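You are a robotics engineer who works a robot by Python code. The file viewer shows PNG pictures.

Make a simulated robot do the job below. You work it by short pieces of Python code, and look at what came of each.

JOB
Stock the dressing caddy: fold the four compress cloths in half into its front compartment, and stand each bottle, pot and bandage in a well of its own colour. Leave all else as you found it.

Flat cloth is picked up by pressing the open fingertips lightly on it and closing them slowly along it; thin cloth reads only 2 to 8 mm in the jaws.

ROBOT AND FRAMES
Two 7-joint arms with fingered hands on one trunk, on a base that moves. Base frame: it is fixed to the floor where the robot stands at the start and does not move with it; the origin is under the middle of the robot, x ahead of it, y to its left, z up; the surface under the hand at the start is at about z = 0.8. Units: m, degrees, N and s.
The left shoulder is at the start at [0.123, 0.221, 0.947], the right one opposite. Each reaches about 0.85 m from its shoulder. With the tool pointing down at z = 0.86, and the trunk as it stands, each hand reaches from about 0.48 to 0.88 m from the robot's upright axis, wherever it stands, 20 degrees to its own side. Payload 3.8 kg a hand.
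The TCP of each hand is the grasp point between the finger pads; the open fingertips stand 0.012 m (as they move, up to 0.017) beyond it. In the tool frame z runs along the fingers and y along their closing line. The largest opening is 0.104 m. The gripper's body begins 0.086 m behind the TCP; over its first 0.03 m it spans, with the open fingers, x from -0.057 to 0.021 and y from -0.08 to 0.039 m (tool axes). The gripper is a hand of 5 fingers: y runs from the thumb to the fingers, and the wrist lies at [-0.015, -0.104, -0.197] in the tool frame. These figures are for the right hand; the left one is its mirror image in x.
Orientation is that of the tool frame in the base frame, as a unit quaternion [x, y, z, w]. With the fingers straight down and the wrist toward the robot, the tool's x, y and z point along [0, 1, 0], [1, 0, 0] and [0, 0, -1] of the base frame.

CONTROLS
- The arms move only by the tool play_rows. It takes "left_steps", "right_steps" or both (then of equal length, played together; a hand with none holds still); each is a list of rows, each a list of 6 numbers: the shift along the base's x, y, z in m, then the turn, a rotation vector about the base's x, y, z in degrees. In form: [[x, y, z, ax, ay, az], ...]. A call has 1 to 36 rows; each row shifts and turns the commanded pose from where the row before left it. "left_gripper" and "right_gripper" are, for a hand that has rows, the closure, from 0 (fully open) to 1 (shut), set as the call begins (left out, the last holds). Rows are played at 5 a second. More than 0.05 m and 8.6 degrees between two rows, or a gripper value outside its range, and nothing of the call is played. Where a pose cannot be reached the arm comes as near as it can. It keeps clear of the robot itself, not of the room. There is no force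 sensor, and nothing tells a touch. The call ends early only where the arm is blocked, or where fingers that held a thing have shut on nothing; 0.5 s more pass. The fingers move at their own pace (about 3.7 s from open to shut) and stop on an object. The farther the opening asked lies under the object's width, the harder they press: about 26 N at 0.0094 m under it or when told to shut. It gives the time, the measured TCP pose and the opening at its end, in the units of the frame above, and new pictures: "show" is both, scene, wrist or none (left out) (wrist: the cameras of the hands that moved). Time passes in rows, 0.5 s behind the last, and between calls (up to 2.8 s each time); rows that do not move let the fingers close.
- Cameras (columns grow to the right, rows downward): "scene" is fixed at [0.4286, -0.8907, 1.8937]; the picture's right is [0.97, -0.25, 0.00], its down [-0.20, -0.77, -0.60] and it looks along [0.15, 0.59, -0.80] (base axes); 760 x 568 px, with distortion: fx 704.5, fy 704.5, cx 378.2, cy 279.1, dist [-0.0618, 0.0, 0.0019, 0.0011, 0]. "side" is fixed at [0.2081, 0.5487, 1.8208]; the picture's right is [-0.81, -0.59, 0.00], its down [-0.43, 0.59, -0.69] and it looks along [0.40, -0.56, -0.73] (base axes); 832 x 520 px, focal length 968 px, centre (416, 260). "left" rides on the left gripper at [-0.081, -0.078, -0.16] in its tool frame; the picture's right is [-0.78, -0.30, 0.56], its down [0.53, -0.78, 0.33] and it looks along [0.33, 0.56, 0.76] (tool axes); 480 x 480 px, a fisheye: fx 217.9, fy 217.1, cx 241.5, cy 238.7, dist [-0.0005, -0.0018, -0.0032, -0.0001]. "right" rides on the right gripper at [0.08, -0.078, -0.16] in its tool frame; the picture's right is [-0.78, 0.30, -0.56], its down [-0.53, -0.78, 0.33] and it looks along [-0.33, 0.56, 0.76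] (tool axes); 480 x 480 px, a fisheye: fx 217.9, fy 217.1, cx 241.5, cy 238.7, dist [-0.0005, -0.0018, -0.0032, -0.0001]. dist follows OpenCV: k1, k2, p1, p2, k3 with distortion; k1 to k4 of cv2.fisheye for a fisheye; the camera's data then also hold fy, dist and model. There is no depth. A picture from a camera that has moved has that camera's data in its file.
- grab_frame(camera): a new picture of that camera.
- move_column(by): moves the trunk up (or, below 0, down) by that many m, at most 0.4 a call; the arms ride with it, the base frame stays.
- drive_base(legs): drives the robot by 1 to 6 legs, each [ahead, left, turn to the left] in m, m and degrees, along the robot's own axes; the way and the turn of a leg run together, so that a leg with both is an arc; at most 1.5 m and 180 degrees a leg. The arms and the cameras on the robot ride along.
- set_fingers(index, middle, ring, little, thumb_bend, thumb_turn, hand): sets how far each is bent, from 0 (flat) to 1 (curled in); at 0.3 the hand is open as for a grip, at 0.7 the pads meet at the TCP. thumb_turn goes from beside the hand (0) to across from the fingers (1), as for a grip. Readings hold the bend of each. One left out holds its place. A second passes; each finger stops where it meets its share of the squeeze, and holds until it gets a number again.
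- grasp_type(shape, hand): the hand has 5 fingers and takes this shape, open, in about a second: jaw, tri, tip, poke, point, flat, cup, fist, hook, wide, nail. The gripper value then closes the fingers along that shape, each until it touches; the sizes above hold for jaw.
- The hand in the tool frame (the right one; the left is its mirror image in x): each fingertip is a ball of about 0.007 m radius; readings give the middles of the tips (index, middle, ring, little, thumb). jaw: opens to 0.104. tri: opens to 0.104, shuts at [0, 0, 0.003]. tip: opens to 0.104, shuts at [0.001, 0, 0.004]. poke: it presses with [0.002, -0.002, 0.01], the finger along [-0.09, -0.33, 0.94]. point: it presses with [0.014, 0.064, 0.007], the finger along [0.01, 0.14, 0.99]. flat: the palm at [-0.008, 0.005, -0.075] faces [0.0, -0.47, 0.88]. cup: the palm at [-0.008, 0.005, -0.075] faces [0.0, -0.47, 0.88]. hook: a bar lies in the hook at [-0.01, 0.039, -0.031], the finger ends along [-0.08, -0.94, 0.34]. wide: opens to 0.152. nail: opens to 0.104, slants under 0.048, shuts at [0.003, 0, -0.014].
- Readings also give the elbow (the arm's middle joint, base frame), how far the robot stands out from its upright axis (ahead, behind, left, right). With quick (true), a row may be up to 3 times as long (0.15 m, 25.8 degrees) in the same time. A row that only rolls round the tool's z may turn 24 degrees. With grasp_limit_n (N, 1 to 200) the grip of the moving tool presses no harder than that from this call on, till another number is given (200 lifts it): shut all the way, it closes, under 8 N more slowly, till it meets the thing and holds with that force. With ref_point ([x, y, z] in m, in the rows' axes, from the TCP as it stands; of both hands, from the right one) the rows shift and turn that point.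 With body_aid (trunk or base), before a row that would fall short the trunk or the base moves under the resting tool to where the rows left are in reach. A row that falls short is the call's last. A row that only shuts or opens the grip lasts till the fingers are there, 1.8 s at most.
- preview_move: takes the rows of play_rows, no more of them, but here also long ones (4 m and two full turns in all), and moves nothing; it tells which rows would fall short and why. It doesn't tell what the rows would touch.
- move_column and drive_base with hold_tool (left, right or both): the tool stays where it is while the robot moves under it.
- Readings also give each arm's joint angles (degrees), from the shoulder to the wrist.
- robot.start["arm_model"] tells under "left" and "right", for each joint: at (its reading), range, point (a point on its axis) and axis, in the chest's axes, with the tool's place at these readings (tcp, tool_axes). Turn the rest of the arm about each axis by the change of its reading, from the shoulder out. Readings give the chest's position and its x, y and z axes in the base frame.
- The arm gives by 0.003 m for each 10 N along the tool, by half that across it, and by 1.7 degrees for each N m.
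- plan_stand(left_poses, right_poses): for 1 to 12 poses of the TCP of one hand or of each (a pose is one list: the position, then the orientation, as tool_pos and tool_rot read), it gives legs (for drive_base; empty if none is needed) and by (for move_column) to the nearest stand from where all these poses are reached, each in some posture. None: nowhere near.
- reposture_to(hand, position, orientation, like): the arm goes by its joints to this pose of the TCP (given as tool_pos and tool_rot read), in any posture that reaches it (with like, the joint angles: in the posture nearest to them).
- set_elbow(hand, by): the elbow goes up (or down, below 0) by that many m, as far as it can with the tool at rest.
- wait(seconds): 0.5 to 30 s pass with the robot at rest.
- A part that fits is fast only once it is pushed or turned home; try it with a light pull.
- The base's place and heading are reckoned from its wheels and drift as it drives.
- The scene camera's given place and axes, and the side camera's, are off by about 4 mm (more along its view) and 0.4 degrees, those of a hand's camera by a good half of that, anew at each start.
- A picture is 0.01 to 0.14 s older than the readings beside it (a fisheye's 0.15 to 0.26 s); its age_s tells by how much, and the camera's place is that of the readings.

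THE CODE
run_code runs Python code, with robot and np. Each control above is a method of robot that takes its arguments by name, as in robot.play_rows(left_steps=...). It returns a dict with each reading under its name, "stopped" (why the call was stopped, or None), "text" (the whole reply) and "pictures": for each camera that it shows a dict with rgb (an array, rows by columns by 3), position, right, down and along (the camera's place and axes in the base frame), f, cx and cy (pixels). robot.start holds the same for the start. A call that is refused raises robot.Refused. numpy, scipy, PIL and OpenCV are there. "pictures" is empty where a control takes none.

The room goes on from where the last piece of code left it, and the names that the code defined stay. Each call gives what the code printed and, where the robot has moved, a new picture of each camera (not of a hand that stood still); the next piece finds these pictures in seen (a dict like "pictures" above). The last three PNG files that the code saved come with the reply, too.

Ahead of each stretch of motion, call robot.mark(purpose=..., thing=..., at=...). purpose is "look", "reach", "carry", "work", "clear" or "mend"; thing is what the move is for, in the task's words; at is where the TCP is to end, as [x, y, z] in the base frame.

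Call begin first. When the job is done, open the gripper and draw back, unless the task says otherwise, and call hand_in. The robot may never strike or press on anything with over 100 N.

Request:
begin()

```text
The code runs in /workdir/runs/start0.
clock: 0.0
left_tool_pos: [0.5678, 0.1814, 0.9436]
left_tool_rot: [0.708, 0.706, 0.002, 0.001]
left_gripper_width: 0.1038
left_shape: jaw
left_bend: [0.3, 0.3, 0.3, 0.3, 0.3, 0.97]
left_fingertips: [[-0.0065, 0.0579, 0.0032], [0.0109, 0.0584, 0.0037], [0.0273, 0.0602, 0.0003], [0.0431, 0.0572, -0.0181], [-0.0001, -0.0588, 0.0019]]
left_joint angles: [118.7, 53.9, -61.6, 113.3, 73.6, -98.4, 53.4]
left_elbow: [0.3142, 0.4418, 0.978]
right_tool_pos: [0.4376, -0.2308, 0.9721]
right_tool_rot: [0.704, 0.71, 0.003, 0.001]
right_gripper_width: 0.1038
right_shape: jaw
right_bend: [0.3, 0.3, 0.3, 0.3, 0.3, 0.97]
right_fingertips: [[0.0056, 0.0582, 0.0026], [-0.011, 0.059, 0.0037], [-0.027, 0.059, 0.0003], [-0.0437, 0.0571, -0.0188], [0.0003, -0.0595, 0.0024]]
right_joint angles: [29.3, 109.9, 38.0, 132.3, 106.0, -81.8, 52.4]
right_elbow: [0.1341, -0.4891, 1.0652]
trunk travel left (down, up): [-0.058, 0.399]
robot x, y, heading: [0.0001, -0.001, -0.1]
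stands out: [0.64, 0.32, 0.52, 0.56]
chest position: [0.0866, 0.0002, 0.9626]
chest axes: [[0.9162, 0.0, -0.4007], [0.0, 1.0, 0.0], [0.4007, 0.0, 0.9162]]
at 0 s; pictures: scene, right, left, side
```

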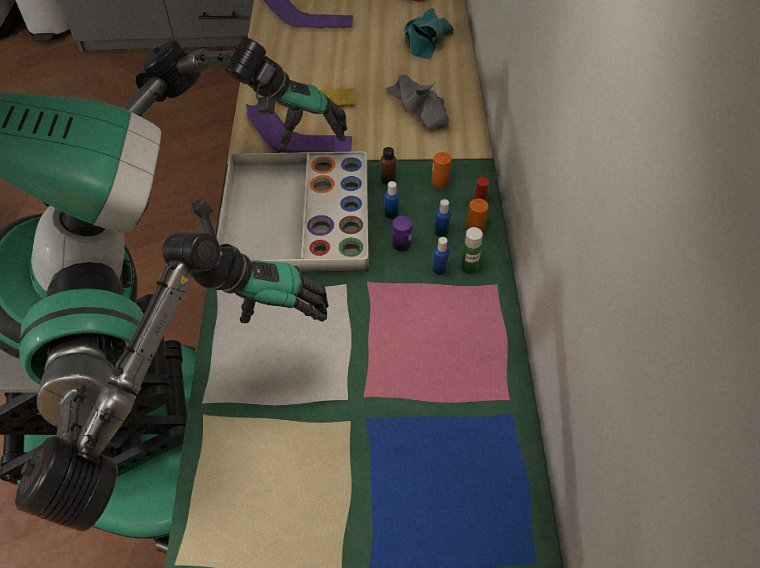

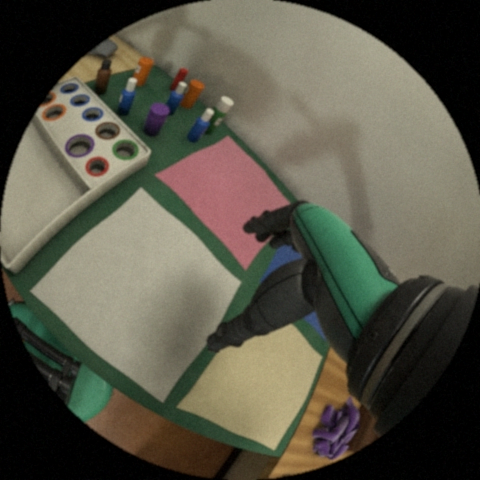

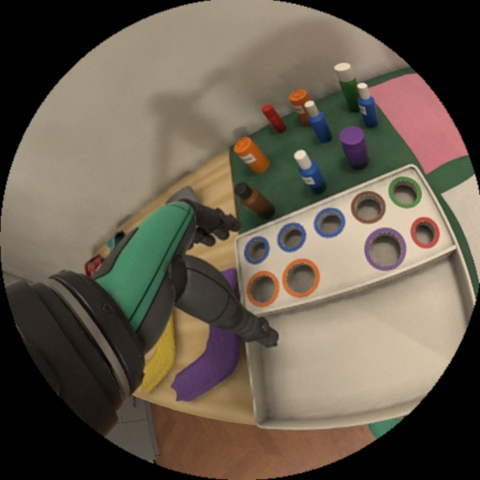

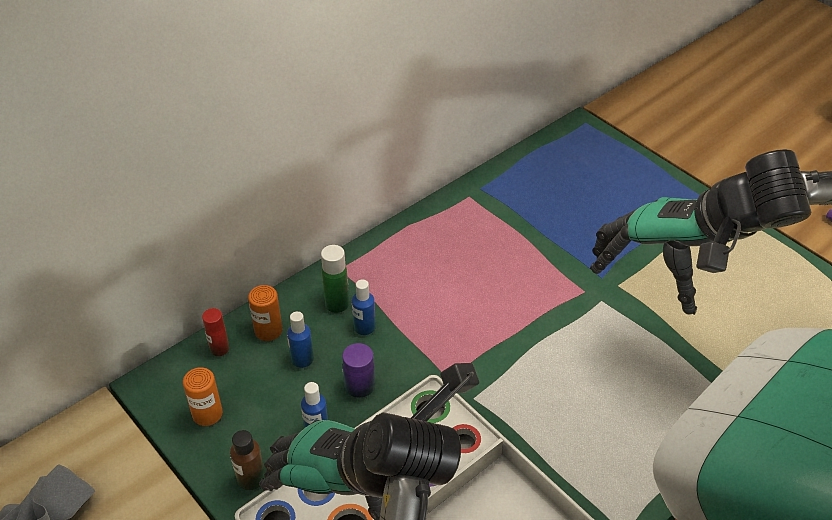

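```python
import cv2, json
from PIL import Image
print(robot.start.keys())
for k,v in robot.start['pictures'].items():
    print(k,{a:(b if a!='rgb' else b.shape) for a,b in v.items()})
print(json.dumps(robot.start['arm_model'],default=str))
P0=robot.start['pictures']
def crop(rgb,x0,y0,x1,y1,s,name,grid=None):
    im=cv2.resize(np.ascontiguousarray(rgb[y0:y1,x0:x1]),None,fx=s,fy=s,interpolation=cv2.INTER_CUBIC)
    if grid:
        for x in range((x0//grid+1)*grid,x1,grid):
            X=int((x-x0+0.5)*s); cv2.line(im,(X,0),(X,8),(255,255,0),1); cv2.putText(im,str(x),(X-12,20),0,0.4,(255,255,0),1)
        for y in range((y0//grid+1)*grid,y1,grid):
            Y=int((y-y0+0.5)*s); cv2.line(im,(0,Y),(8,Y),(255,255,0),1); cv2.putText(im,str(y),(10,Y+4),0,0.4,(255,255,0),1)
    Image.fromarray(im).save(name); return im
crop(P0['scene']['rgb'],200,130,520,300,4,'a.png',20)
crop(P0['side']['rgb'],160,230,520,520,3,'b.png',20)
crop(P0['left']['rgb'],220,40,480,440,3,'c.png',20)
```

```text
dict_keys(['stopped', 'text', 'clock', 'left_tool_pos', 'left_tool_rot', 'left_gripper_width', 'left_shape', 'left_bend', 'left_fingertips', 'left_joint angles', 'left_elbow', 'right_tool_pos', 'right_tool_rot', 'right_gripper_width', 'right_shape', 'right_bend', 'right_fingertips', 'right_joint angles', 'right_elbow', 'trunk travel left (down, up)', 'robot x, y, heading', 'stands out', 'chest position', 'chest axes', 'pictures', 'arm_model'])
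scene {'position': array([ 0.4286, -0.8907,  1.8937]), 'right': array([ 0.9694, -0.2456,  0.    ]), 'down': array([-0.1956, -0.772 , -0.6048]), 'along': array([ 0.1485,  0.5863, -0.7964]), 'f': 704.5, 'cx': 378.2, 'cy': 279.1, 'fy': 704.5, 'dist': array([-0.0618,  0.    ,  0.0019,  0.0011,  0.    ]), 'model': 'radial', 'age_s': 0.102, 'rgb': (568, 760, 3)}
right {'position': array([ 0.3575, -0.1524,  1.1303]), 'right': array([ 0.3001, -0.7749,  0.5563]), 'down': array([-0.7708, -0.5405, -0.3372]), 'along': array([ 0.5619, -0.3276, -0.7595]), 'f': 217.9, 'cx': 241.5, 'cy': 238.7, 'fy': 217.1, 'dist': array([-0.0005, -0.0018, -0.0032, -0.0001]), 'model': 'fisheye', 'age_s': 0.246, 'rgb': (480, 480, 3)}
left {'position': array([0.4896, 0.1017, 1.1032]), 'right': array([-0.2951, -0.7741, -0.5601]), 'down': array([-0.7735,  0.5377, -0.3355]), 'along': array([ 0.5608,  0.3342, -0.7575]), 'f': 217.9, 'cx': 241.5, 'cy': 238.7, 'fy': 217.1, 'dist': array([-0.0005, -0.0018, -0.0032, -0.0001]), 'model': 'fisheye', 'age_s': 0.237, 'rgb': (480, 480, 3)}
side {'position': array([0.2081, 0.5487, 1.8208]), 'right': array([-0.8105, -0.5857,  0.    ]), 'down': array([-0.4264,  0.5901, -0.6856]), 'along': array([ 0.4015, -0.5557, -0.728 ]), 'f': 968.1, 'cx': 416.0, 'cy': 260.0, 'age_s': 0.099, 'rgb': (520, 832, 3)}
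{"left": {"at": [118.71, 53.86, -61.61, 113.32, 73.57, -98.38, 53.37], "range": [[-66.0, 170.0], [-23.0, 147.0], [-147.0, 147.0], [2.0, 144.0], [-164.0, 164.0], [-115.0, 115.0], [-172.0, 172.0]], "point": [[0.0396, 0.1521, 0.0001], [0.0396, 0.2211, 0.0001], [0.0849, 0.2919, 0.025], [0.2023, 0.4416, 0.1054], [0.2375, 0.3739, 0.1833], [0.2726, 0.1963, 0.3136], [0.3207, 0.1963, 0.2869]], "axis": [[0.0, -1.0, 0.0], [-0.4807, 0.0, 0.8769], [-0.5172, -0.8075, -0.2835], [0.7596, -0.2804, -0.5869], [-0.1575, 0.7962, -0.5842], [-0.3905, -0.5936, -0.7037], [-0.8744, 0.0001, 0.4851]], "slides": [false, false, false, false, false, false, false], "tcp": [0.4481, 0.1814, 0.1757], "tool_axes": [[0.002, 1.0, 0.0033], [0.9137, -0.0031, 0.4064], [0.4064, 0.0022, -0.9137]]}, "right": {"at": [29.29, 109.93, 38.0, 132.35, 105.96, -81.84, 52.43], "range": [[-66.0, 170.0], [-23.0, 147.0], [-147.0, 147.0], [2.0, 144.0], [-164.0, 164.0], [-115.0, 115.0], [-172.0, 172.0]], "point": [[0.0396, -0.1521, 0.0001], [0.0396, -0.2211, 0.0001], [0.025, -0.3035, 0.0262], [0.0028, -0.4894, 0.1133], [0.0503, -0.423, 0.1856], [0.142, -0.2472, 0.2877], [0.1901, -0.2468, 0.2609]], "axis": [[0.0, -1.0, 0.0], [-0.872, 0.0, -0.4895], [-0.1668, -0.9401, 0.2972], [-0.8994, 0.2686, 0.3448], [0.4109, 0.7884, 0.4578], [0.3903, -0.606, 0.6931], [0.8739, 0.0069, -0.4861]], "slides": [false, false, false, false, false, false, false], "tcp": [0.3173, -0.2309, 0.1497], "tool_axes": [[-0.0083, 1.0, -0.0008], [0.9141, 0.0079, 0.4054], [0.4054, 0.0026, -0.9141]]}}
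at 0 s; pictures: a.png, b.png, c.png
```

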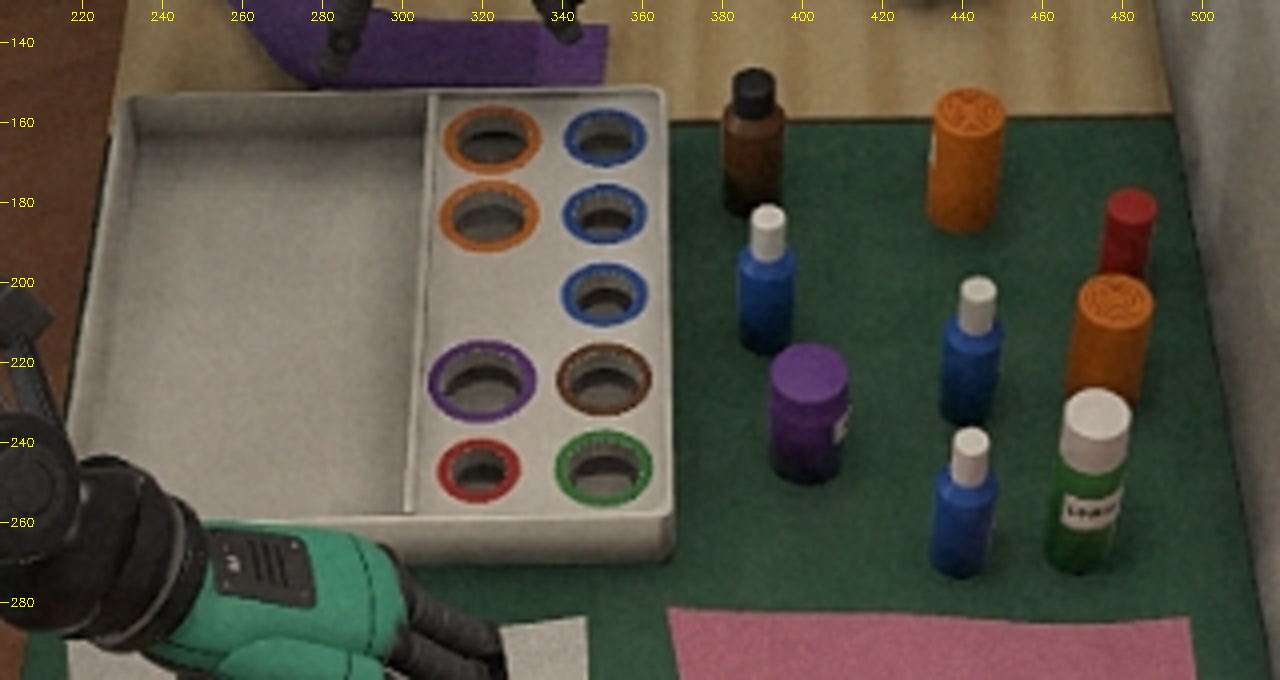

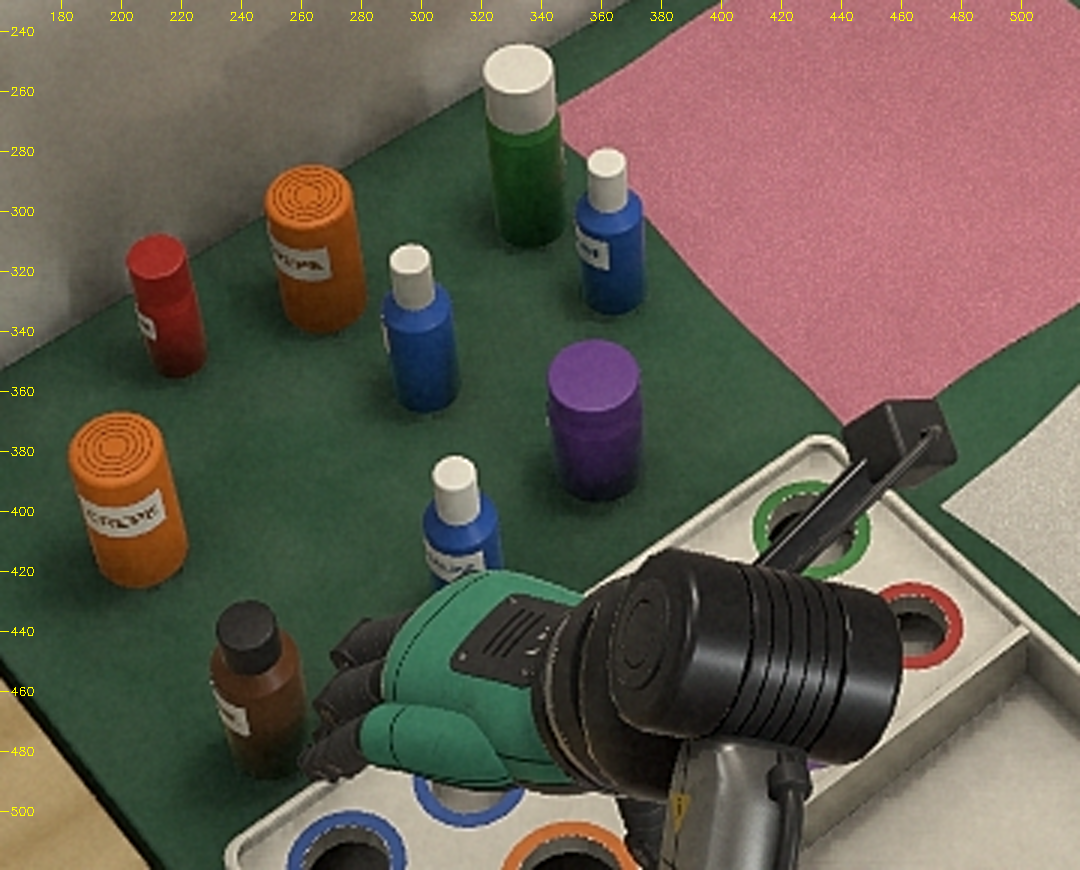

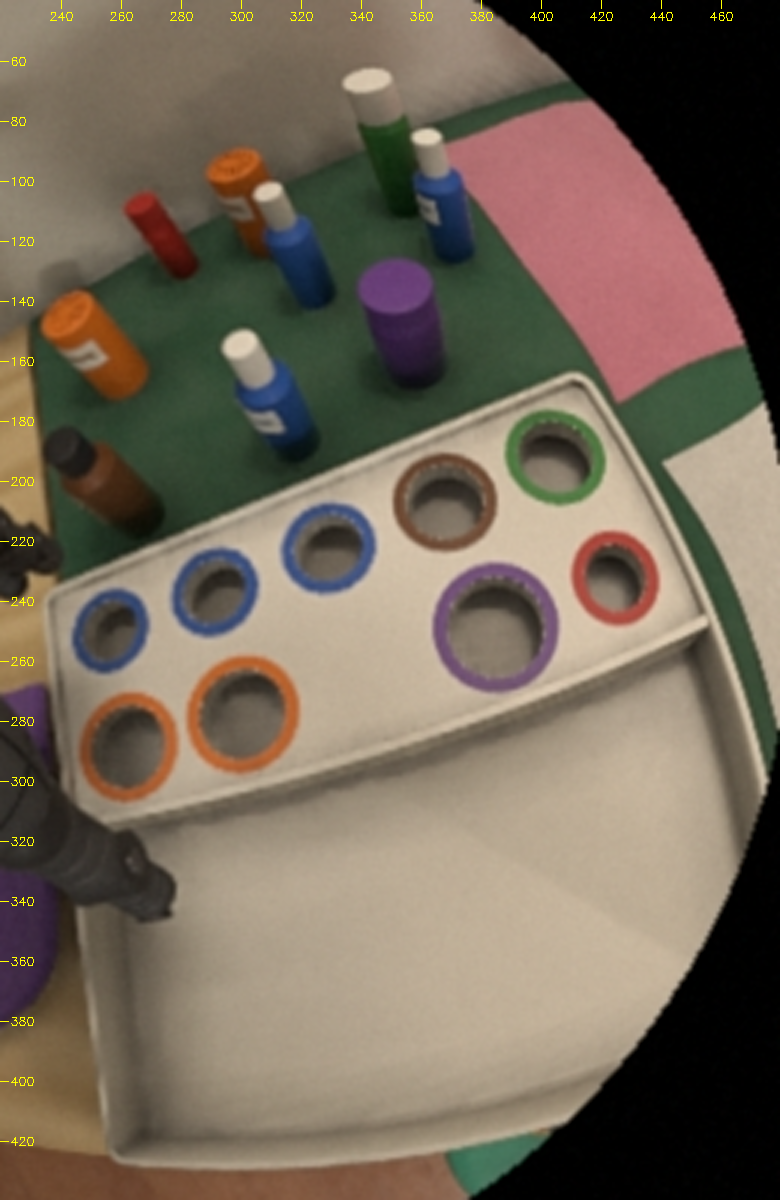

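```python
from scipy.spatial.transform import Rotation as Rot
from scipy.optimize import least_squares
def camR(c): return np.array([c['right'],c['down'],c['along']],float)
def proj(c,P):
    P=np.atleast_2d(np.array(P,float)); Q=(P-np.array(c['position']))@camR(c).T
    fy=c.get('fy',c['f']); m=c.get('model')
    if m=='fisheye':
        r=np.hypot(Q[:,0],Q[:,1])+1e-12; th=np.arctan2(r,Q[:,2]); k=c['dist']
        td=th*(1+k[0]*th**2+k[1]*th**4+k[2]*th**6+k[3]*th**8)
        x=Q[:,0]/r*td; y=Q[:,1]/r*td
    else:
        x=Q[:,0]/Q[:,2]; y=Q[:,1]/Q[:,2]
        if m=='radial':
            k1,k2,p1,p2,k3=c['dist']; r2=x*x+y*y; g=1+k1*r2+k2*r2**2+k3*r2**3
            x,y=x*g+2*p1*x*y+p2*(r2+2*x*x), y*g+p1*(r2+2*y*y)+2*p2*x*y
    return np.stack([c['cx']+c['f']*x,c['cy']+fy*y],1)
def ray(c,uv):
    uv=np.atleast_2d(np.array(uv,float)); fy=c.get('fy',c['f']); m=c.get('model')
    x=(uv[:,0]-c['cx'])/c['f']; y=(uv[:,1]-c['cy'])/fy
    if m=='fisheye':
        td=np.hypot(x,y)+1e-12; th=td.copy(); k=c['dist']
        for _ in range(30): th=td/(1+k[0]*th**2+k[1]*th**4+k[2]*th**6+k[3]*th**8)
        d=np.stack([x/td*np.sin(th),y/td*np.sin(th),np.cos(th)],1)
    else:
        if m=='radial':
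            k1,k2,p1,p2,k3=c['dist']; x0,y0=x.copy(),y.copy()
            for _ in range(30):
                r2=x*x+y*y; g=1+k1*r2+k2*r2**2+k3*r2**3
                x,y=(x0-(2*p1*x*y+p2*(r2+2*x*x)))/g,(y0-(p1*(r2+2*y*y)+2*p2*x*y))/g
        d=np.stack([x,y,np.ones_like(x)],1)
    d=d@camR(c); return d/np.linalg.norm(d,axis=1)[:,None]
def onz(c,uv,z):
    d=ray(c,uv); p=np.array(c['position']); return p+d*((z-p[2])/d[:,2])[:,None]
def tri(obs):
    def f(P): return np.concatenate([proj(c,P)[0]-np.array(u) for c,u in obs])
    s=least_squares(f,onz(obs[0][0],obs[0][1],0.82)[0]); return s.x.round(4),s.fun.round(1)
def ortho(c,x0,x1,y0,y1,z,res=0.001,grid=0.05,name=None):
    # picture: right = -y, up = +x
    xs=np.arange(x1,x0,-res); ys=np.arange(y1,y0,-res); X,Y=np.meshgrid(xs,ys,indexing='ij')
    uv=proj(c,np.stack([X.ravel(),Y.ravel(),np.full(X.size,z)],1)).astype(np.float32)
    im=cv2.remap(c['rgb'],uv[:,0].reshape(X.shape),uv[:,1].reshape(X.shape),cv2.INTER_CUBIC)
    if grid:
        for gx in np.arange(np.ceil(x0/grid)*grid,x1,grid):
            r=int(round((x1-gx)/res)); cv2.putText(im,'%.2f'%gx,(0,r+4),0,0.4,(255,255,0),1)
            for gy in np.arange(np.ceil(y0/grid)*grid,y1,grid):
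                cc=int(round((y1-gy)/res)); cv2.drawMarker(im,(cc,r),(255,255,0),cv2.MARKER_CROSS,5,1)
        for gy in np.arange(np.ceil(y0/grid)*grid,y1,grid):
            cc=int(round((y1-gy)/res)); cv2.putText(im,'%.2f'%gy,(cc-18,12),0,0.4,(255,255,0),1)
    if name: Image.fromarray(im).save(name)
    return im
S,D,L,R_=P0['scene'],P0['side'],P0['left'],P0['right']
def A(x,y): return (200+x/4-0.5,130+y/4-0.5)
def B(x,y): return (160+x/3-0.5,230+y/3-0.5)
def C(x,y): return (220+x/3-0.5,40+y/3-0.5)
tops={'brown':[(S,A(754,84)),(D,B(247,629)),(L,C(68,443))],
'blue1':[(S,A(768,218)),(D,B(455,476)),(L,C(241,346))],
'purple':[(S,A(810,370)),(D,B(594,375)),(L,C(395,286))],
'orange1':[(S,A(969,110)),(D,B(116,445)),(L,C(68,314))],
'blue2':[(S,A(979,291)),(D,B(410,261)),(L,C(268,192))],
'blue3':[(S,A(970,442)),(D,B(607,164)),(L,C(427,138))],
'red':[(S,A(1132,206)),(D,B(157,257)),(L,C(140,204))],
'orange2':[(S,A(1115,298)),(D,B(308,194)),(L,C(234,166))],
'green':[(S,A(1097,414)),(D,B(519,69)),(L,C(367,81))],
'wgreen':[(S,A(604,468)),(D,B(812,529)),(L,C(555,457))],
'wred':[(S,A(479,470)),(D,B(914,626)),(L,C(615,578))],
'pinkcorner':[(S,A(668,608)),(D,B(851,428)),(L,C(617,402))],
'whitecorner':[(S,A(586,617)),(D,B(940,507)),(L,C(663,463))],
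}
for k,o in tops.items(): print(k,tri(o),tri(o[:2]))
ortho(S,0.15,1.05,-0.9,0.45,0.8,name='a.png');ortho(D,0.15,1.05,-0.9,0.45,0.8,name='b.png');ortho(R_,0.15,1.05,-0.9,0.45,0.8,name='c.png');
```

```text
brown (array([0.7233, 0.1719, 0.8846]), array([ 2. ,  0.7,  0.5, -3. , -1.3,  5. ])) (array([0.7206, 0.1753, 0.885 ]), array([ 0.4, -0.3,  0.2,  0.1]))
blue1 (array([0.7026, 0.0743, 0.8898]), array([ 1. , -0.6,  0.4, -2.8, -0.3,  3.8])) (array([0.7016, 0.0763, 0.8868]), array([ 0.3, -0.2,  0.2,  0.1]))
purple (array([ 0.7006, -0.0094,  0.8675]), array([ 0.4, -0.7,  0.3, -2.4, -0.2,  3.2])) (array([ 0.7002, -0.0081,  0.8641]), array([-0.,  0., -0., -0.]))
orange1 (array([0.8283, 0.1368, 0.8766]), array([ 1. , -0.2,  0.7, -1.6, -0.8,  3.2])) (array([0.8276, 0.1386, 0.8754]), array([ 0.3, -0.3,  0.2,  0.2]))
blue2 (array([0.7882, 0.0016, 0.8902]), array([ 0.1, -1. ,  0.5, -2.4, -0. ,  3.6])) (array([0.7885, 0.0027, 0.8862]), array([ 0., -0.,  0.,  0.]))
blue3 (array([ 0.755 , -0.0894,  0.89  ]), array([ 0.1, -1.2,  0.4, -2.2,  0. ,  3.2])) (array([ 0.7554, -0.0888,  0.886 ]), array([ 0.1, -0. ,  0. ,  0. ]))
red (array([0.8875, 0.0535, 0.8728]), array([-0. , -0.4,  0.4, -2. , -0.2,  3.3])) (array([0.8878, 0.0547, 0.87  ]), array([-0.2,  0.2, -0.1, -0.1]))
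orange2 (array([ 0.8564, -0.0086,  0.8762]), array([ 0.1, -0.3,  0.6, -1.6, -0.6,  2.6])) (array([ 0.8568, -0.0074,  0.8739]), array([-0.,  0., -0., -0.]))
green (array([ 0.8116, -0.1   ,  0.9051]), array([-0.3, -0.9,  0.2, -1.9,  0.1,  2.8])) (array([ 0.8122, -0.0997,  0.9016]), array([-0.2,  0.1, -0.1, -0.1]))
wgreen (array([ 0.5966, -0.0186,  0.8336]), array([ 1.5, -0.5, -0.1, -2.3,  0.1,  3.3])) (array([ 0.5949, -0.017 ,  0.8315]), array([ 0.5, -0.3,  0.3,  0.2]))
wred (array([ 0.5377, -0.0053,  0.8318]), array([ 2. ,  0.2, -0.4, -2.4,  0.1,  3.5])) (array([ 0.5352, -0.003 ,  0.8313]), array([ 0.6, -0.3,  0.3,  0.2]))
pinkcorner (array([ 0.6172, -0.0858,  0.8045]), array([ 4. , -2.2,  3.7,  1.8, -1.2, -0.5])) (array([ 0.6181, -0.0853,  0.8045]), array([ 4.4, -2.4,  2.9,  1.7]))
whitecorner (array([ 0.5724, -0.0801,  0.799 ]), array([ 1.5, -0.5,  0.2, -2.5, -0.3,  3.6])) (array([ 0.5708, -0.0782,  0.7966]), array([ 0.5, -0.3,  0.3,  0.2]))
at 0 s; pictures: a.png, b.png, c.png
```

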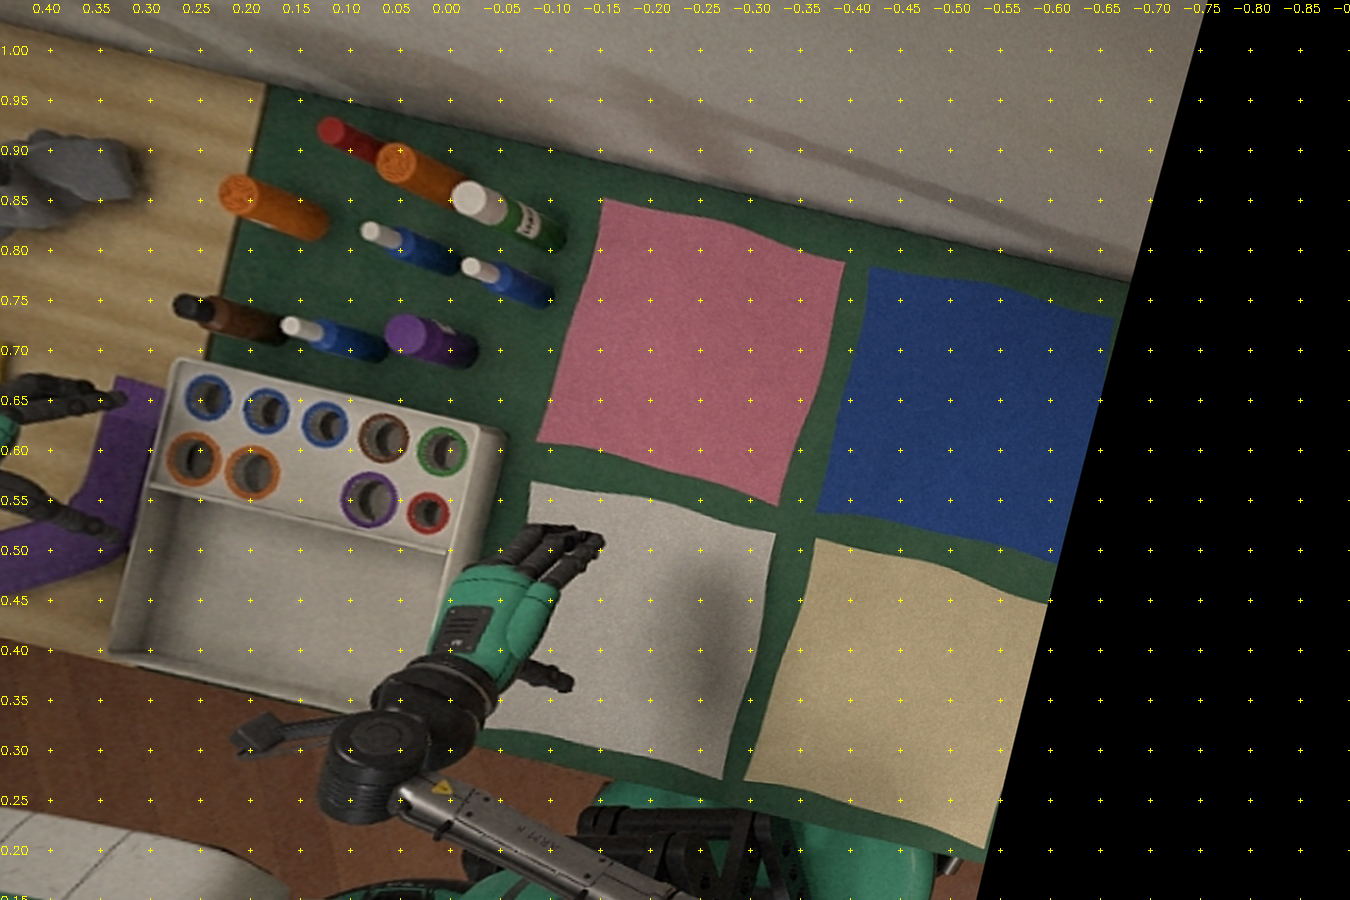

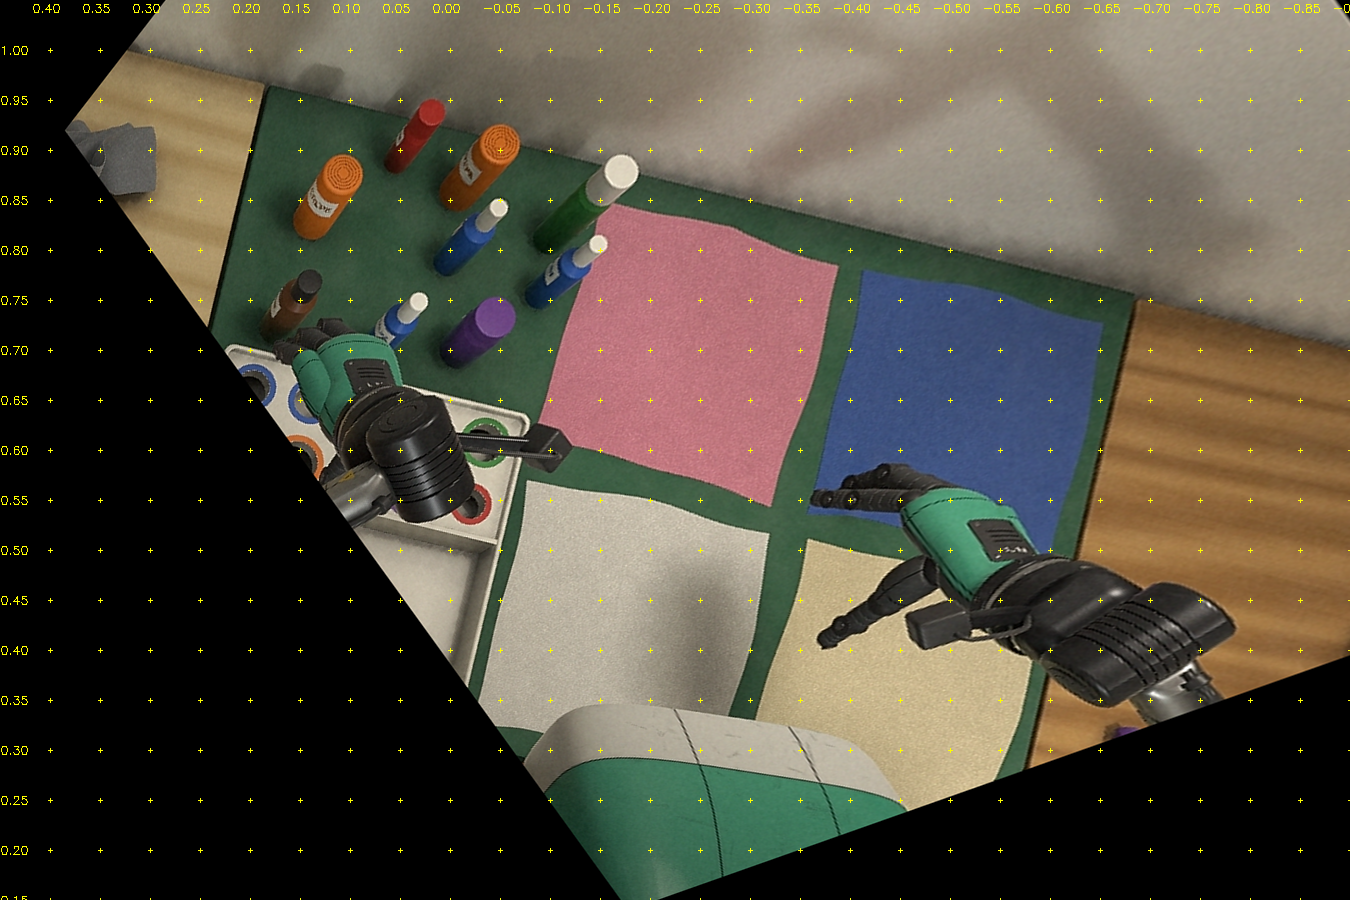

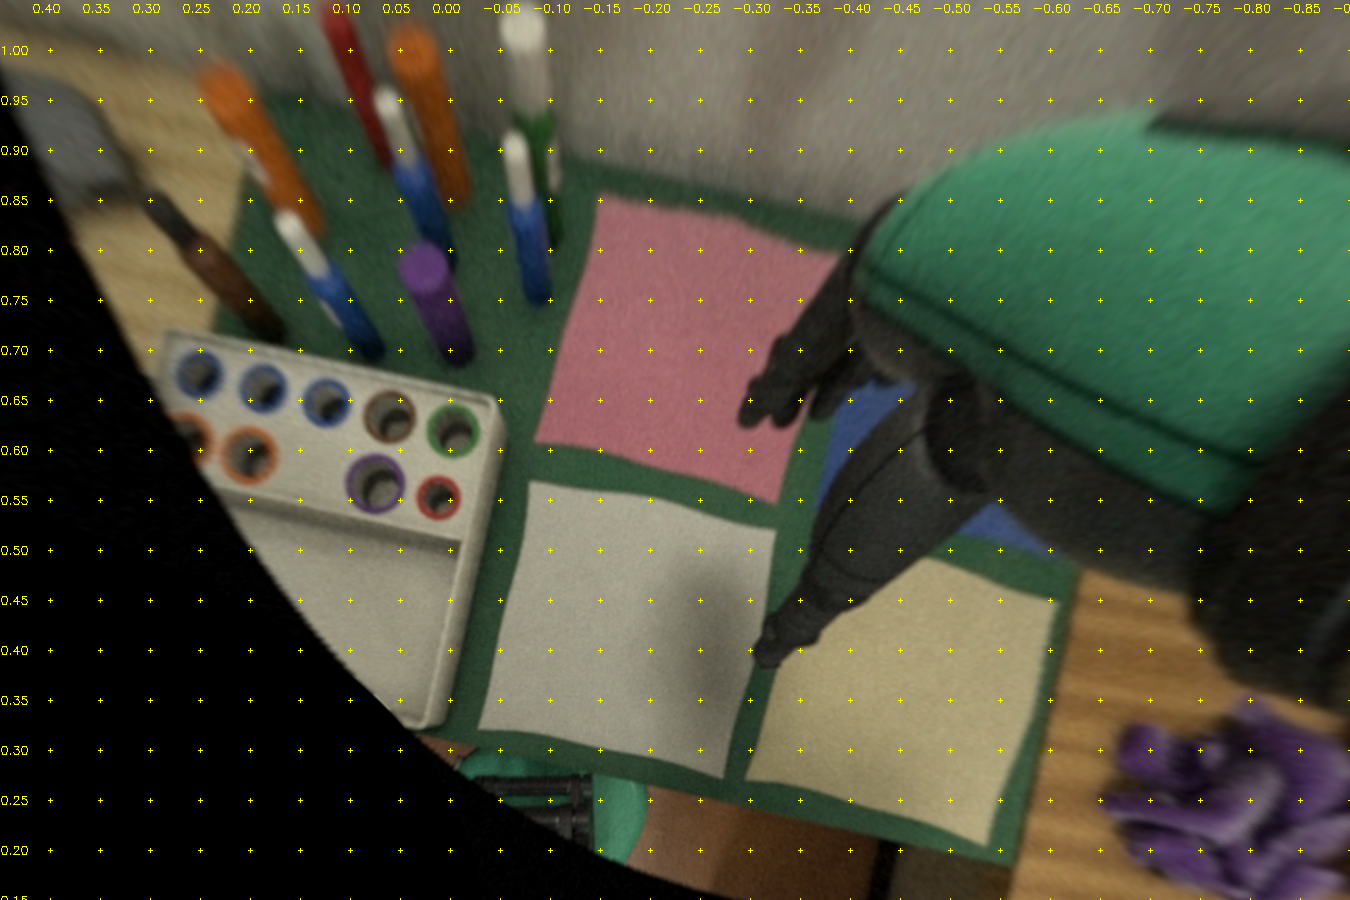

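```python
def avgframe(cam,n=6):
    fr=[robot.grab_frame(camera=cam) for _ in range(n)]
    ps=[f['pictures'][cam] for f in fr]
    c=dict(ps[-1]); c['rgb']=np.mean([p['rgb'] for p in ps],0).round().astype(np.uint8); return c
r=robot.grab_frame(camera='scene'); print(r.keys(), r['text'])
S=avgframe('scene');D=avgframe('side');L=avgframe('left');R_=avgframe('right')
print(robot.grab_frame(camera='scene').get('clock'))
TH=np.radians(-13.6)
U=np.array([np.cos(TH),np.sin(TH),0]);V=np.array([-np.sin(TH),np.cos(TH),0]);Z=np.array([0,0,1.])
T=np.stack([U,V,Z],1)   # table -> base
def t2b(p): return np.array(p,float)@T.T
def b2t(p): return np.array(p,float)@T
def orthot(c,x0,x1,y0,y1,z,res=0.001,grid=0.05,name=None,f=None):
    f=f or t2b
    xs=np.arange(x1,x0,-res); ys=np.arange(y1,y0,-res); X,Y=np.meshgrid(xs,ys,indexing='ij')
    uv=proj(c,f(np.stack([X.ravel(),Y.ravel(),np.full(X.size,z)],1))).astype(np.float32)
    im=cv2.remap(c['rgb'],uv[:,0].reshape(X.shape),uv[:,1].reshape(X.shape),cv2.INTER_CUBIC)
    if grid:
        for gx in np.arange(np.ceil(x0/grid)*grid,x1,grid):
            r=int(round((x1-gx)/res)); cv2.putText(im,'%.2f'%gx,(0,r+4),0,0.4,(255,255,0),1)
            for gy in np.arange(np.ceil(y0/grid)*grid,y1,grid):
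                cc=int(round((y1-gy)/res)); cv2.drawMarker(im,(cc,r),(255,255,0),cv2.MARKER_CROSS,5,1)
        for gy in np.arange(np.ceil(y0/grid)*grid,y1,grid):
            cc=int(round((y1-gy)/res)); cv2.putText(im,'%.2f'%gy,(cc-18,12),0,0.4,(255,255,0),1)
    if name: Image.fromarray(im).save(name)
    return im
orthot(S,0.25,0.95,-0.55,0.45,0.8,res=0.0008,name='a.png')
orthot(L,0.28,0.68,0.03,0.43,0.833,res=0.0005,grid=0.02,name='b.png')
orthot(D,0.25,0.95,-0.55,0.1,0.8,res=0.0007,name='c.png');
```

```text
dict_keys(['stopped', 'text', 'taken', 'pictures']) taken
None
at 0 s; pictures: a.png, b.png, c.png
```

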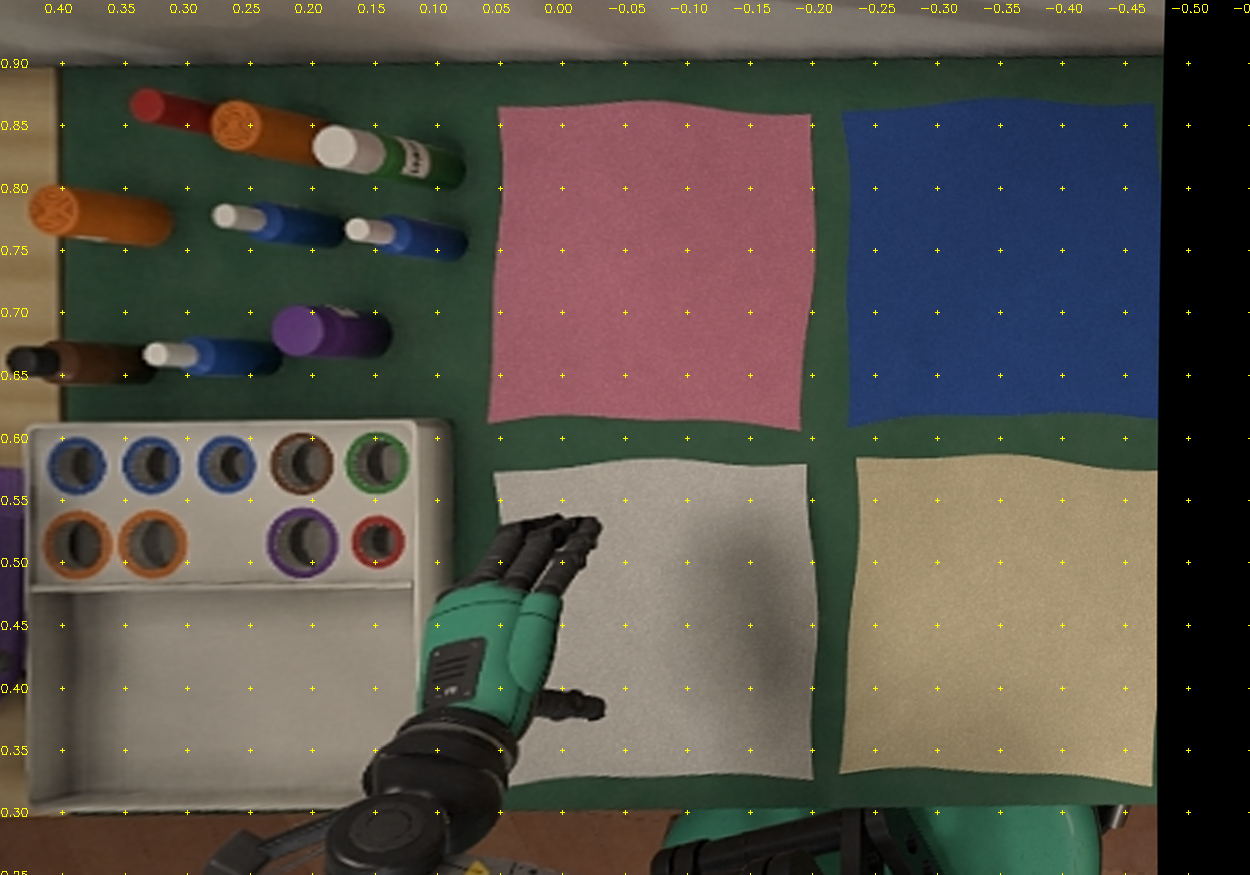

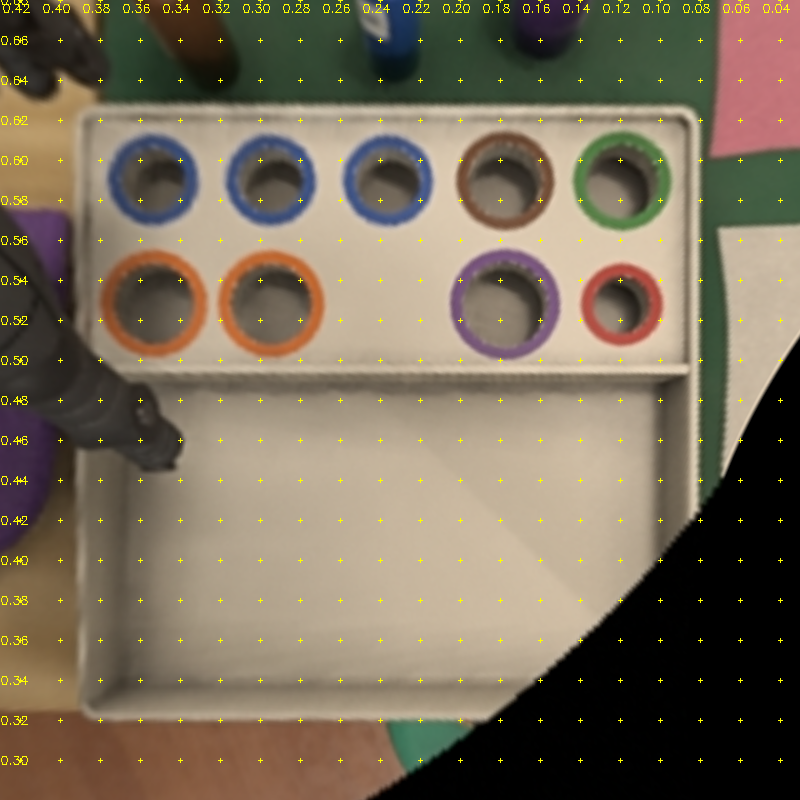

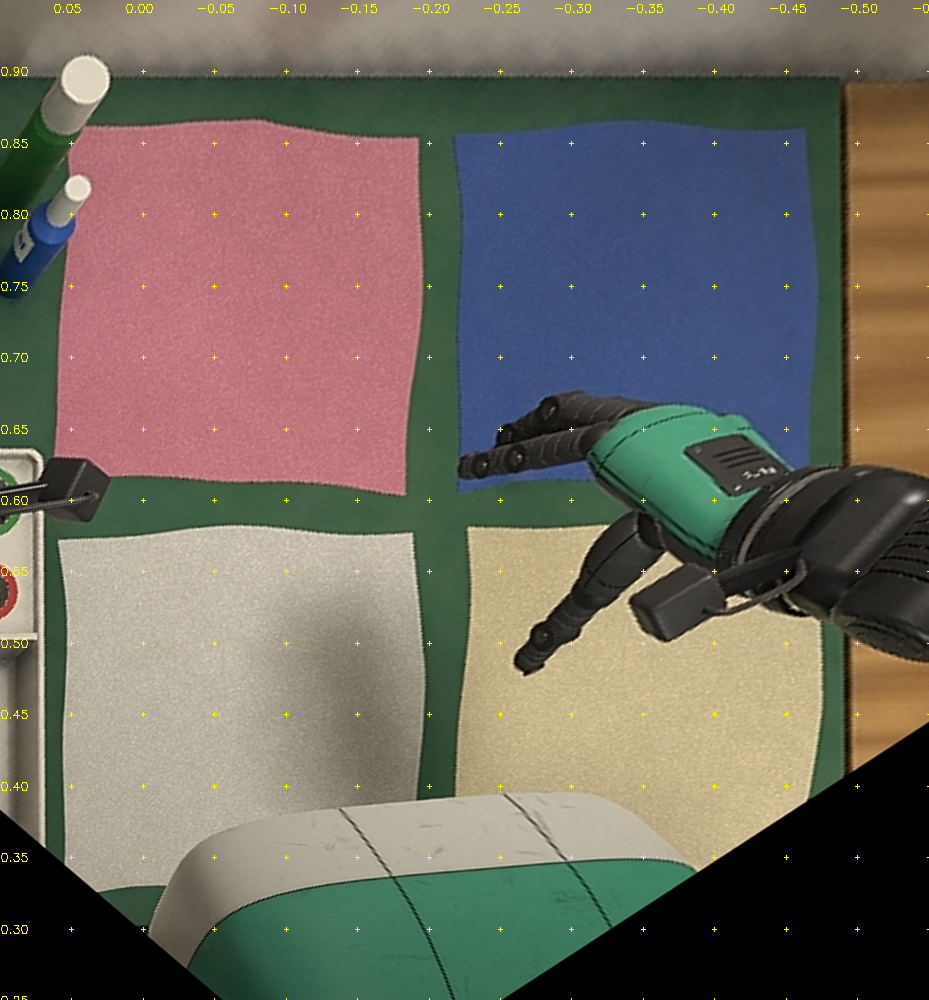

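```python
AM=robot.start['arm_model']
def fk(hand,q,full=False):
    m=AM[hand]; Rm=np.eye(3); t=np.zeros(3); pts=[]; axs=[]
    for i in range(7):
        a=np.array(m['axis'][i]); a=a/np.linalg.norm(a); p=np.array(m['point'][i])
        pts.append(Rm@p+t); axs.append(Rm@a)
        Ri=Rot.from_rotvec(a*np.radians(q[i]-m['at'][i])).as_matrix()
        t=Rm@(p-Ri@p)+t; Rm=Rm@Ri
    pos=Rm@np.array(m['tcp'])+t; Ro=Rm@np.array(m['tool_axes']).T
    return (pos,Ro,np.array(pts),np.array(axs)) if full else (pos,Ro)
st=robot.start
CP=np.array(st['chest position']);CA=np.array(st['chest axes']).T
for h in('left','right'):
    p,Ro,pts,_=fk(h,st[h+'_joint angles'],True); print(CP+CA@p,st[h+'_tool_pos'],(CP+pts@CA.T).round(3))
def ik(hand,pos,Ro,q0,CP=CP,CA=CA,margin=3,w=0.0005):
    pc=CA.T@(np.array(pos)-CP); Rc=CA.T@Ro; rg=np.array(AM[hand]['range'])
    def f(q):
        p,R=fk(hand,q); return np.r_[(p-pc)*1000,Rot.from_matrix(R@Rc.T).as_rotvec()*300,(q-q0)*w*10]
    s=least_squares(f,np.clip(q0,rg[:,0]+margin+.1,rg[:,1]-margin-.1),bounds=(rg[:,0]+margin,rg[:,1]-margin),max_nfev=60)
    return s.x,np.linalg.norm(s.fun[:6])
R0=np.array([[0,1,0],[1,0,0],[0,0,-1.]]).T
def Rt(yaw=0,pitch=0,roll=0):
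    # yaw about z; pitch>0: fingers point forward; roll>0: fingers point to the left
    return Rot.from_euler('z',yaw,degrees=True).as_matrix()@Rot.from_euler('y',-pitch,degrees=True).as_matrix()@Rot.from_euler('x',roll,degrees=True).as_matrix()@R0
for z in (0.81,0.95):
  for y in (0.4,0.3,0.2,0.1,0,-0.1,-0.2,-0.3,-0.4,-0.5,-0.6):
    q=np.array(st['right_joint angles']); s=''
    for x in np.arange(0.3,0.96,0.05):
        q1,e=ik('right',[x,y,z],Rt(),np.array(st['right_joint angles'])); s+=' %3d'%min(e,999)
    print(z,'%5.2f'%y,s)
```

```text
[0.56753466 0.1819519  0.94396986] [0.5678, 0.1814, 0.9436] [[0.123 0.152 0.947]
 [0.123 0.221 0.947]
 [0.174 0.292 0.951]
 [0.314 0.442 0.978]
 [0.378 0.374 1.035]
 [0.462 0.197 1.141]
 [0.495 0.197 1.097]]
[ 0.43742585 -0.23062098  0.97288409] [0.4376, -0.2308, 0.9721] [[ 0.123 -0.152  0.947]
 [ 0.123 -0.221  0.947]
 [ 0.12  -0.303  0.977]
 [ 0.135 -0.489  1.065]
 [ 0.207 -0.423  1.112]
 [ 0.332 -0.247  1.17 ]
 [ 0.365 -0.247  1.126]]
0.81  0.40  364 357 352 350 351 355 362 372 384 399 417 438 460 485
0.81  0.30  282 273 268 265 266 270 277 287 301 318 337 359 384 410
0.81  0.20  204 192 185 182 182 186 194 206 221 239 260 285 311 341
0.81  0.10  134 114 104 100 100 105 114 127 144 165 189 215 245 277
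0.81  0.00   86  53  26  20  20  25  36  52  72  96 123 153 186 220
0.81 -0.10  100  73  43   8   0   0   0   0   6  35  66 100 136 174
0.81 -0.20  138 102  65  27   0   0   0   0   0   0  22  60 100 140
0.81 -0.30  106  79  47  12   0   0   0   0   0   0   0  38  79 122
0.81 -0.40   39  22   0   0   0   0   0   0   0   0   0  37  79 121
0.81 -0.50    0   0   0   0   0   0   0   0   0   0  20  56  97 137
0.81 -0.60    0   0   0   0   0   0   0   0   0  28  61  95 131 169
0.95  0.40  353 351 350 351 354 359 367 377 390 405 423 443 465 489
0.95  0.30  267 266 265 266 269 275 283 295 309 325 344 366 390 416
0.95  0.20  184 182 182 183 187 193 203 215 231 249 270 294 320 348
0.95  0.10  102 100 100 101 106 114 125 139 157 177 201 227 256 286
0.95  0.00   21  19  19  21  27  37  50  67  88 112 138 168 199 232
0.95 -0.10   22   5   0   0   0   0   0   2  27  55  85 118 152 188
0.95 -0.20   45  25   0   0   0   0   0   0   0  10  45  80 118 156
0.95 -0.30   27   9   0   0   0   0   0   0   0   0  22  60  99 139
0.95 -0.40    0   0   0   0   0   0   0   0   0   0  21  59  98 138
0.95 -0.50    0   0   0   0   0   0   0   0   0   7  42  78 115 154
0.95 -0.60    0   0   0   0   0   0   0   0  19  49  81 114 148 184
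at 0 s; pictures: none, as the robot has not moved
```

```python
def ikm(hand,pos,Ro,n=12,CP=CP,CA=CA,seed=0):
    rg=np.array(AM[hand]['range']); rs=np.random.RandomState(seed); out=[]
    for i in range(n):
        q0=rs.uniform(rg[:,0],rg[:,1]); q,e=ik(hand,pos,Ro,q0,CP,CA); out.append((e,q))
    return sorted(out,key=lambda a:a[0])
for p in ([0.55,0.05,0.81],[0.55,-0.1,0.81]):
    print(p)
    for e,q in ikm('right',p,Rt())[:6]: print(round(e,1),q.round(0))
    print(ik('right',p,Rt(),np.array(st['right_joint angles'])))
rp=np.array(st['right_tool_pos'])
for p in ([0.55,0.05,0.81],[0.55,-0.1,0.81],[0.45,-0.1,0.81],[0.8,-0.1,0.81]):
    print(p,robot.preview_move(right_steps=[list(np.array(p)-rp)+[0,0,0]])['text'])
def pose(p,Rm): return [float(a) for a in p]+[float(a) for a in Rot.from_matrix(Rm).as_quat()]
Rq=Rt(-13.6)
for nm,(u,v) in dict(white=(0.455,-0.072),pink=(0.737,-0.072),cream=(0.455,-0.35),blue=(0.737,-0.35)).items():
    lp=[pose(t2b([u,v+0.1,0.81]),Rq)]; rp_=[pose(t2b([u,v-0.1,0.81]),Rq)]
    print(nm,robot.plan_stand(left_poses=lp,right_poses=rp_)['text'])
    lp+= [pose(t2b([0.36,0.235+0.1,0.83]),Rq)]; rp_+=[pose(t2b([0.36,0.235-0.1,0.83]),Rq)]
    print(nm,'+caddy',robot.plan_stand(left_poses=lp,right_poses=rp_)['text'])
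```

```text
[0.55, 0.05, 0.81]
0.0 [  90.   10.  -59.  107. -147.  112. -113.]
0.0 [  90.   10.  -59.  107.   33. -112.   67.]
0.0 [  90.   10.  -59.  107.   33. -112.   67.]
0.0 [ 106.   17.  -73.  107. -131.  102. -101.]
0.0 [ 148.   15. -112.  107. -100.   69.  -86.]
19.3 [  57.  -20.  -33.  108.  -21. -112.   24.]
(array([-56.66453378, 144.        ,  89.99329486, 120.47546585,
        62.06845036, -80.28081093,  86.39783954]), np.float64(65.4977507701912))
[0.55, -0.1, 0.81]
0.0 [  76.   30.  -39.  124. -144.  112. -128.]
0.0 [  76.   30.  -39.  124.   36. -112.   52.]
0.0 [  76.   30.  -39.  124.   36. -112.   52.]
0.0 [-13. 144.  46. 124. -99.  54. -94.]
0.0 [-13. 144.  46. 124.  81. -54.  86.]
0.0 [  81.   36.  -45.  124.   42. -108.   58.]
(array([-13.2064732 , 143.99999976,  45.72566264, 123.97971407,
        81.34885302, -54.21393156,  85.59291783]), np.float64(0.0006671839658829332))
[0.55, 0.05, 0.81] right hand would fall short: row 1 (row 1: joint 2 at its end (1 is at the shoulder); short by 0.079 m and 0.0 degrees; another posture of the arm reaches the last pose; with body_aid the robot looks for a place from which the rows are in reach)
right fingertips at the last pose, as now bent (base frame): [[0.608, 0.056, 0.808], [0.609, 0.039, 0.807], [0.609, 0.022, 0.811], [0.607, 0.007, 0.83], [0.491, 0.049, 0.808]]
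[0.55, -0.1, 0.81] every row is in reach
right fingertips at the last pose, as now bent (base frame): [[0.608, -0.094, 0.808], [0.609, -0.111, 0.807], [0.609, -0.128, 0.811], [0.607, -0.143, 0.83], [0.491, -0.101, 0.808]]
[0.45, -0.1, 0.81] every row is in reach
right fingertips at the last pose, as now bent (base frame): [[0.508, -0.094, 0.808], [0.509, -0.111, 0.807], [0.509, -0.128, 0.811], [0.507, -0.143, 0.83], [0.391, -0.101, 0.808]]
[0.8, -0.1, 0.81] right hand would fall short: row 1 (row 1: joint 2 at its end (1 is at the shoulder); short by 0.08 m and 0.0 degrees; another posture of the arm reaches the last pose; with body_aid the robot looks for a place from which the rows are in reach)
right fingertips at the last pose, as now bent (base frame): [[0.858, -0.094, 0.808], [0.859, -0.111, 0.807], [0.859, -0.128, 0.811], [0.857, -0.143, 0.83], [0.741, -0.101, 0.808]]
white legs: [[-0.075, 0.0, 0.0]]
by: 0.0
white +caddy legs: [[-0.075, 0.0, 0.0]]
by: 0.0
pink legs: [[0.075, -0.075, 0.0]]
by: 0.0
pink +caddy legs: [[0.0, -0.15, 0.0]]
by: 0.0
cream legs: [[0.0, -0.075, 0.0]]
by: 0.0
cream +caddy legs: [[0.0, -0.075, 0.0]]
by: 0.0
blue legs: [[0.075, -0.225, 0.0], [0.0, 0.0, -15.0]]
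by: 0.1
blue +caddy legs: None
by: None
at 0 s; pictures: scene, side
```

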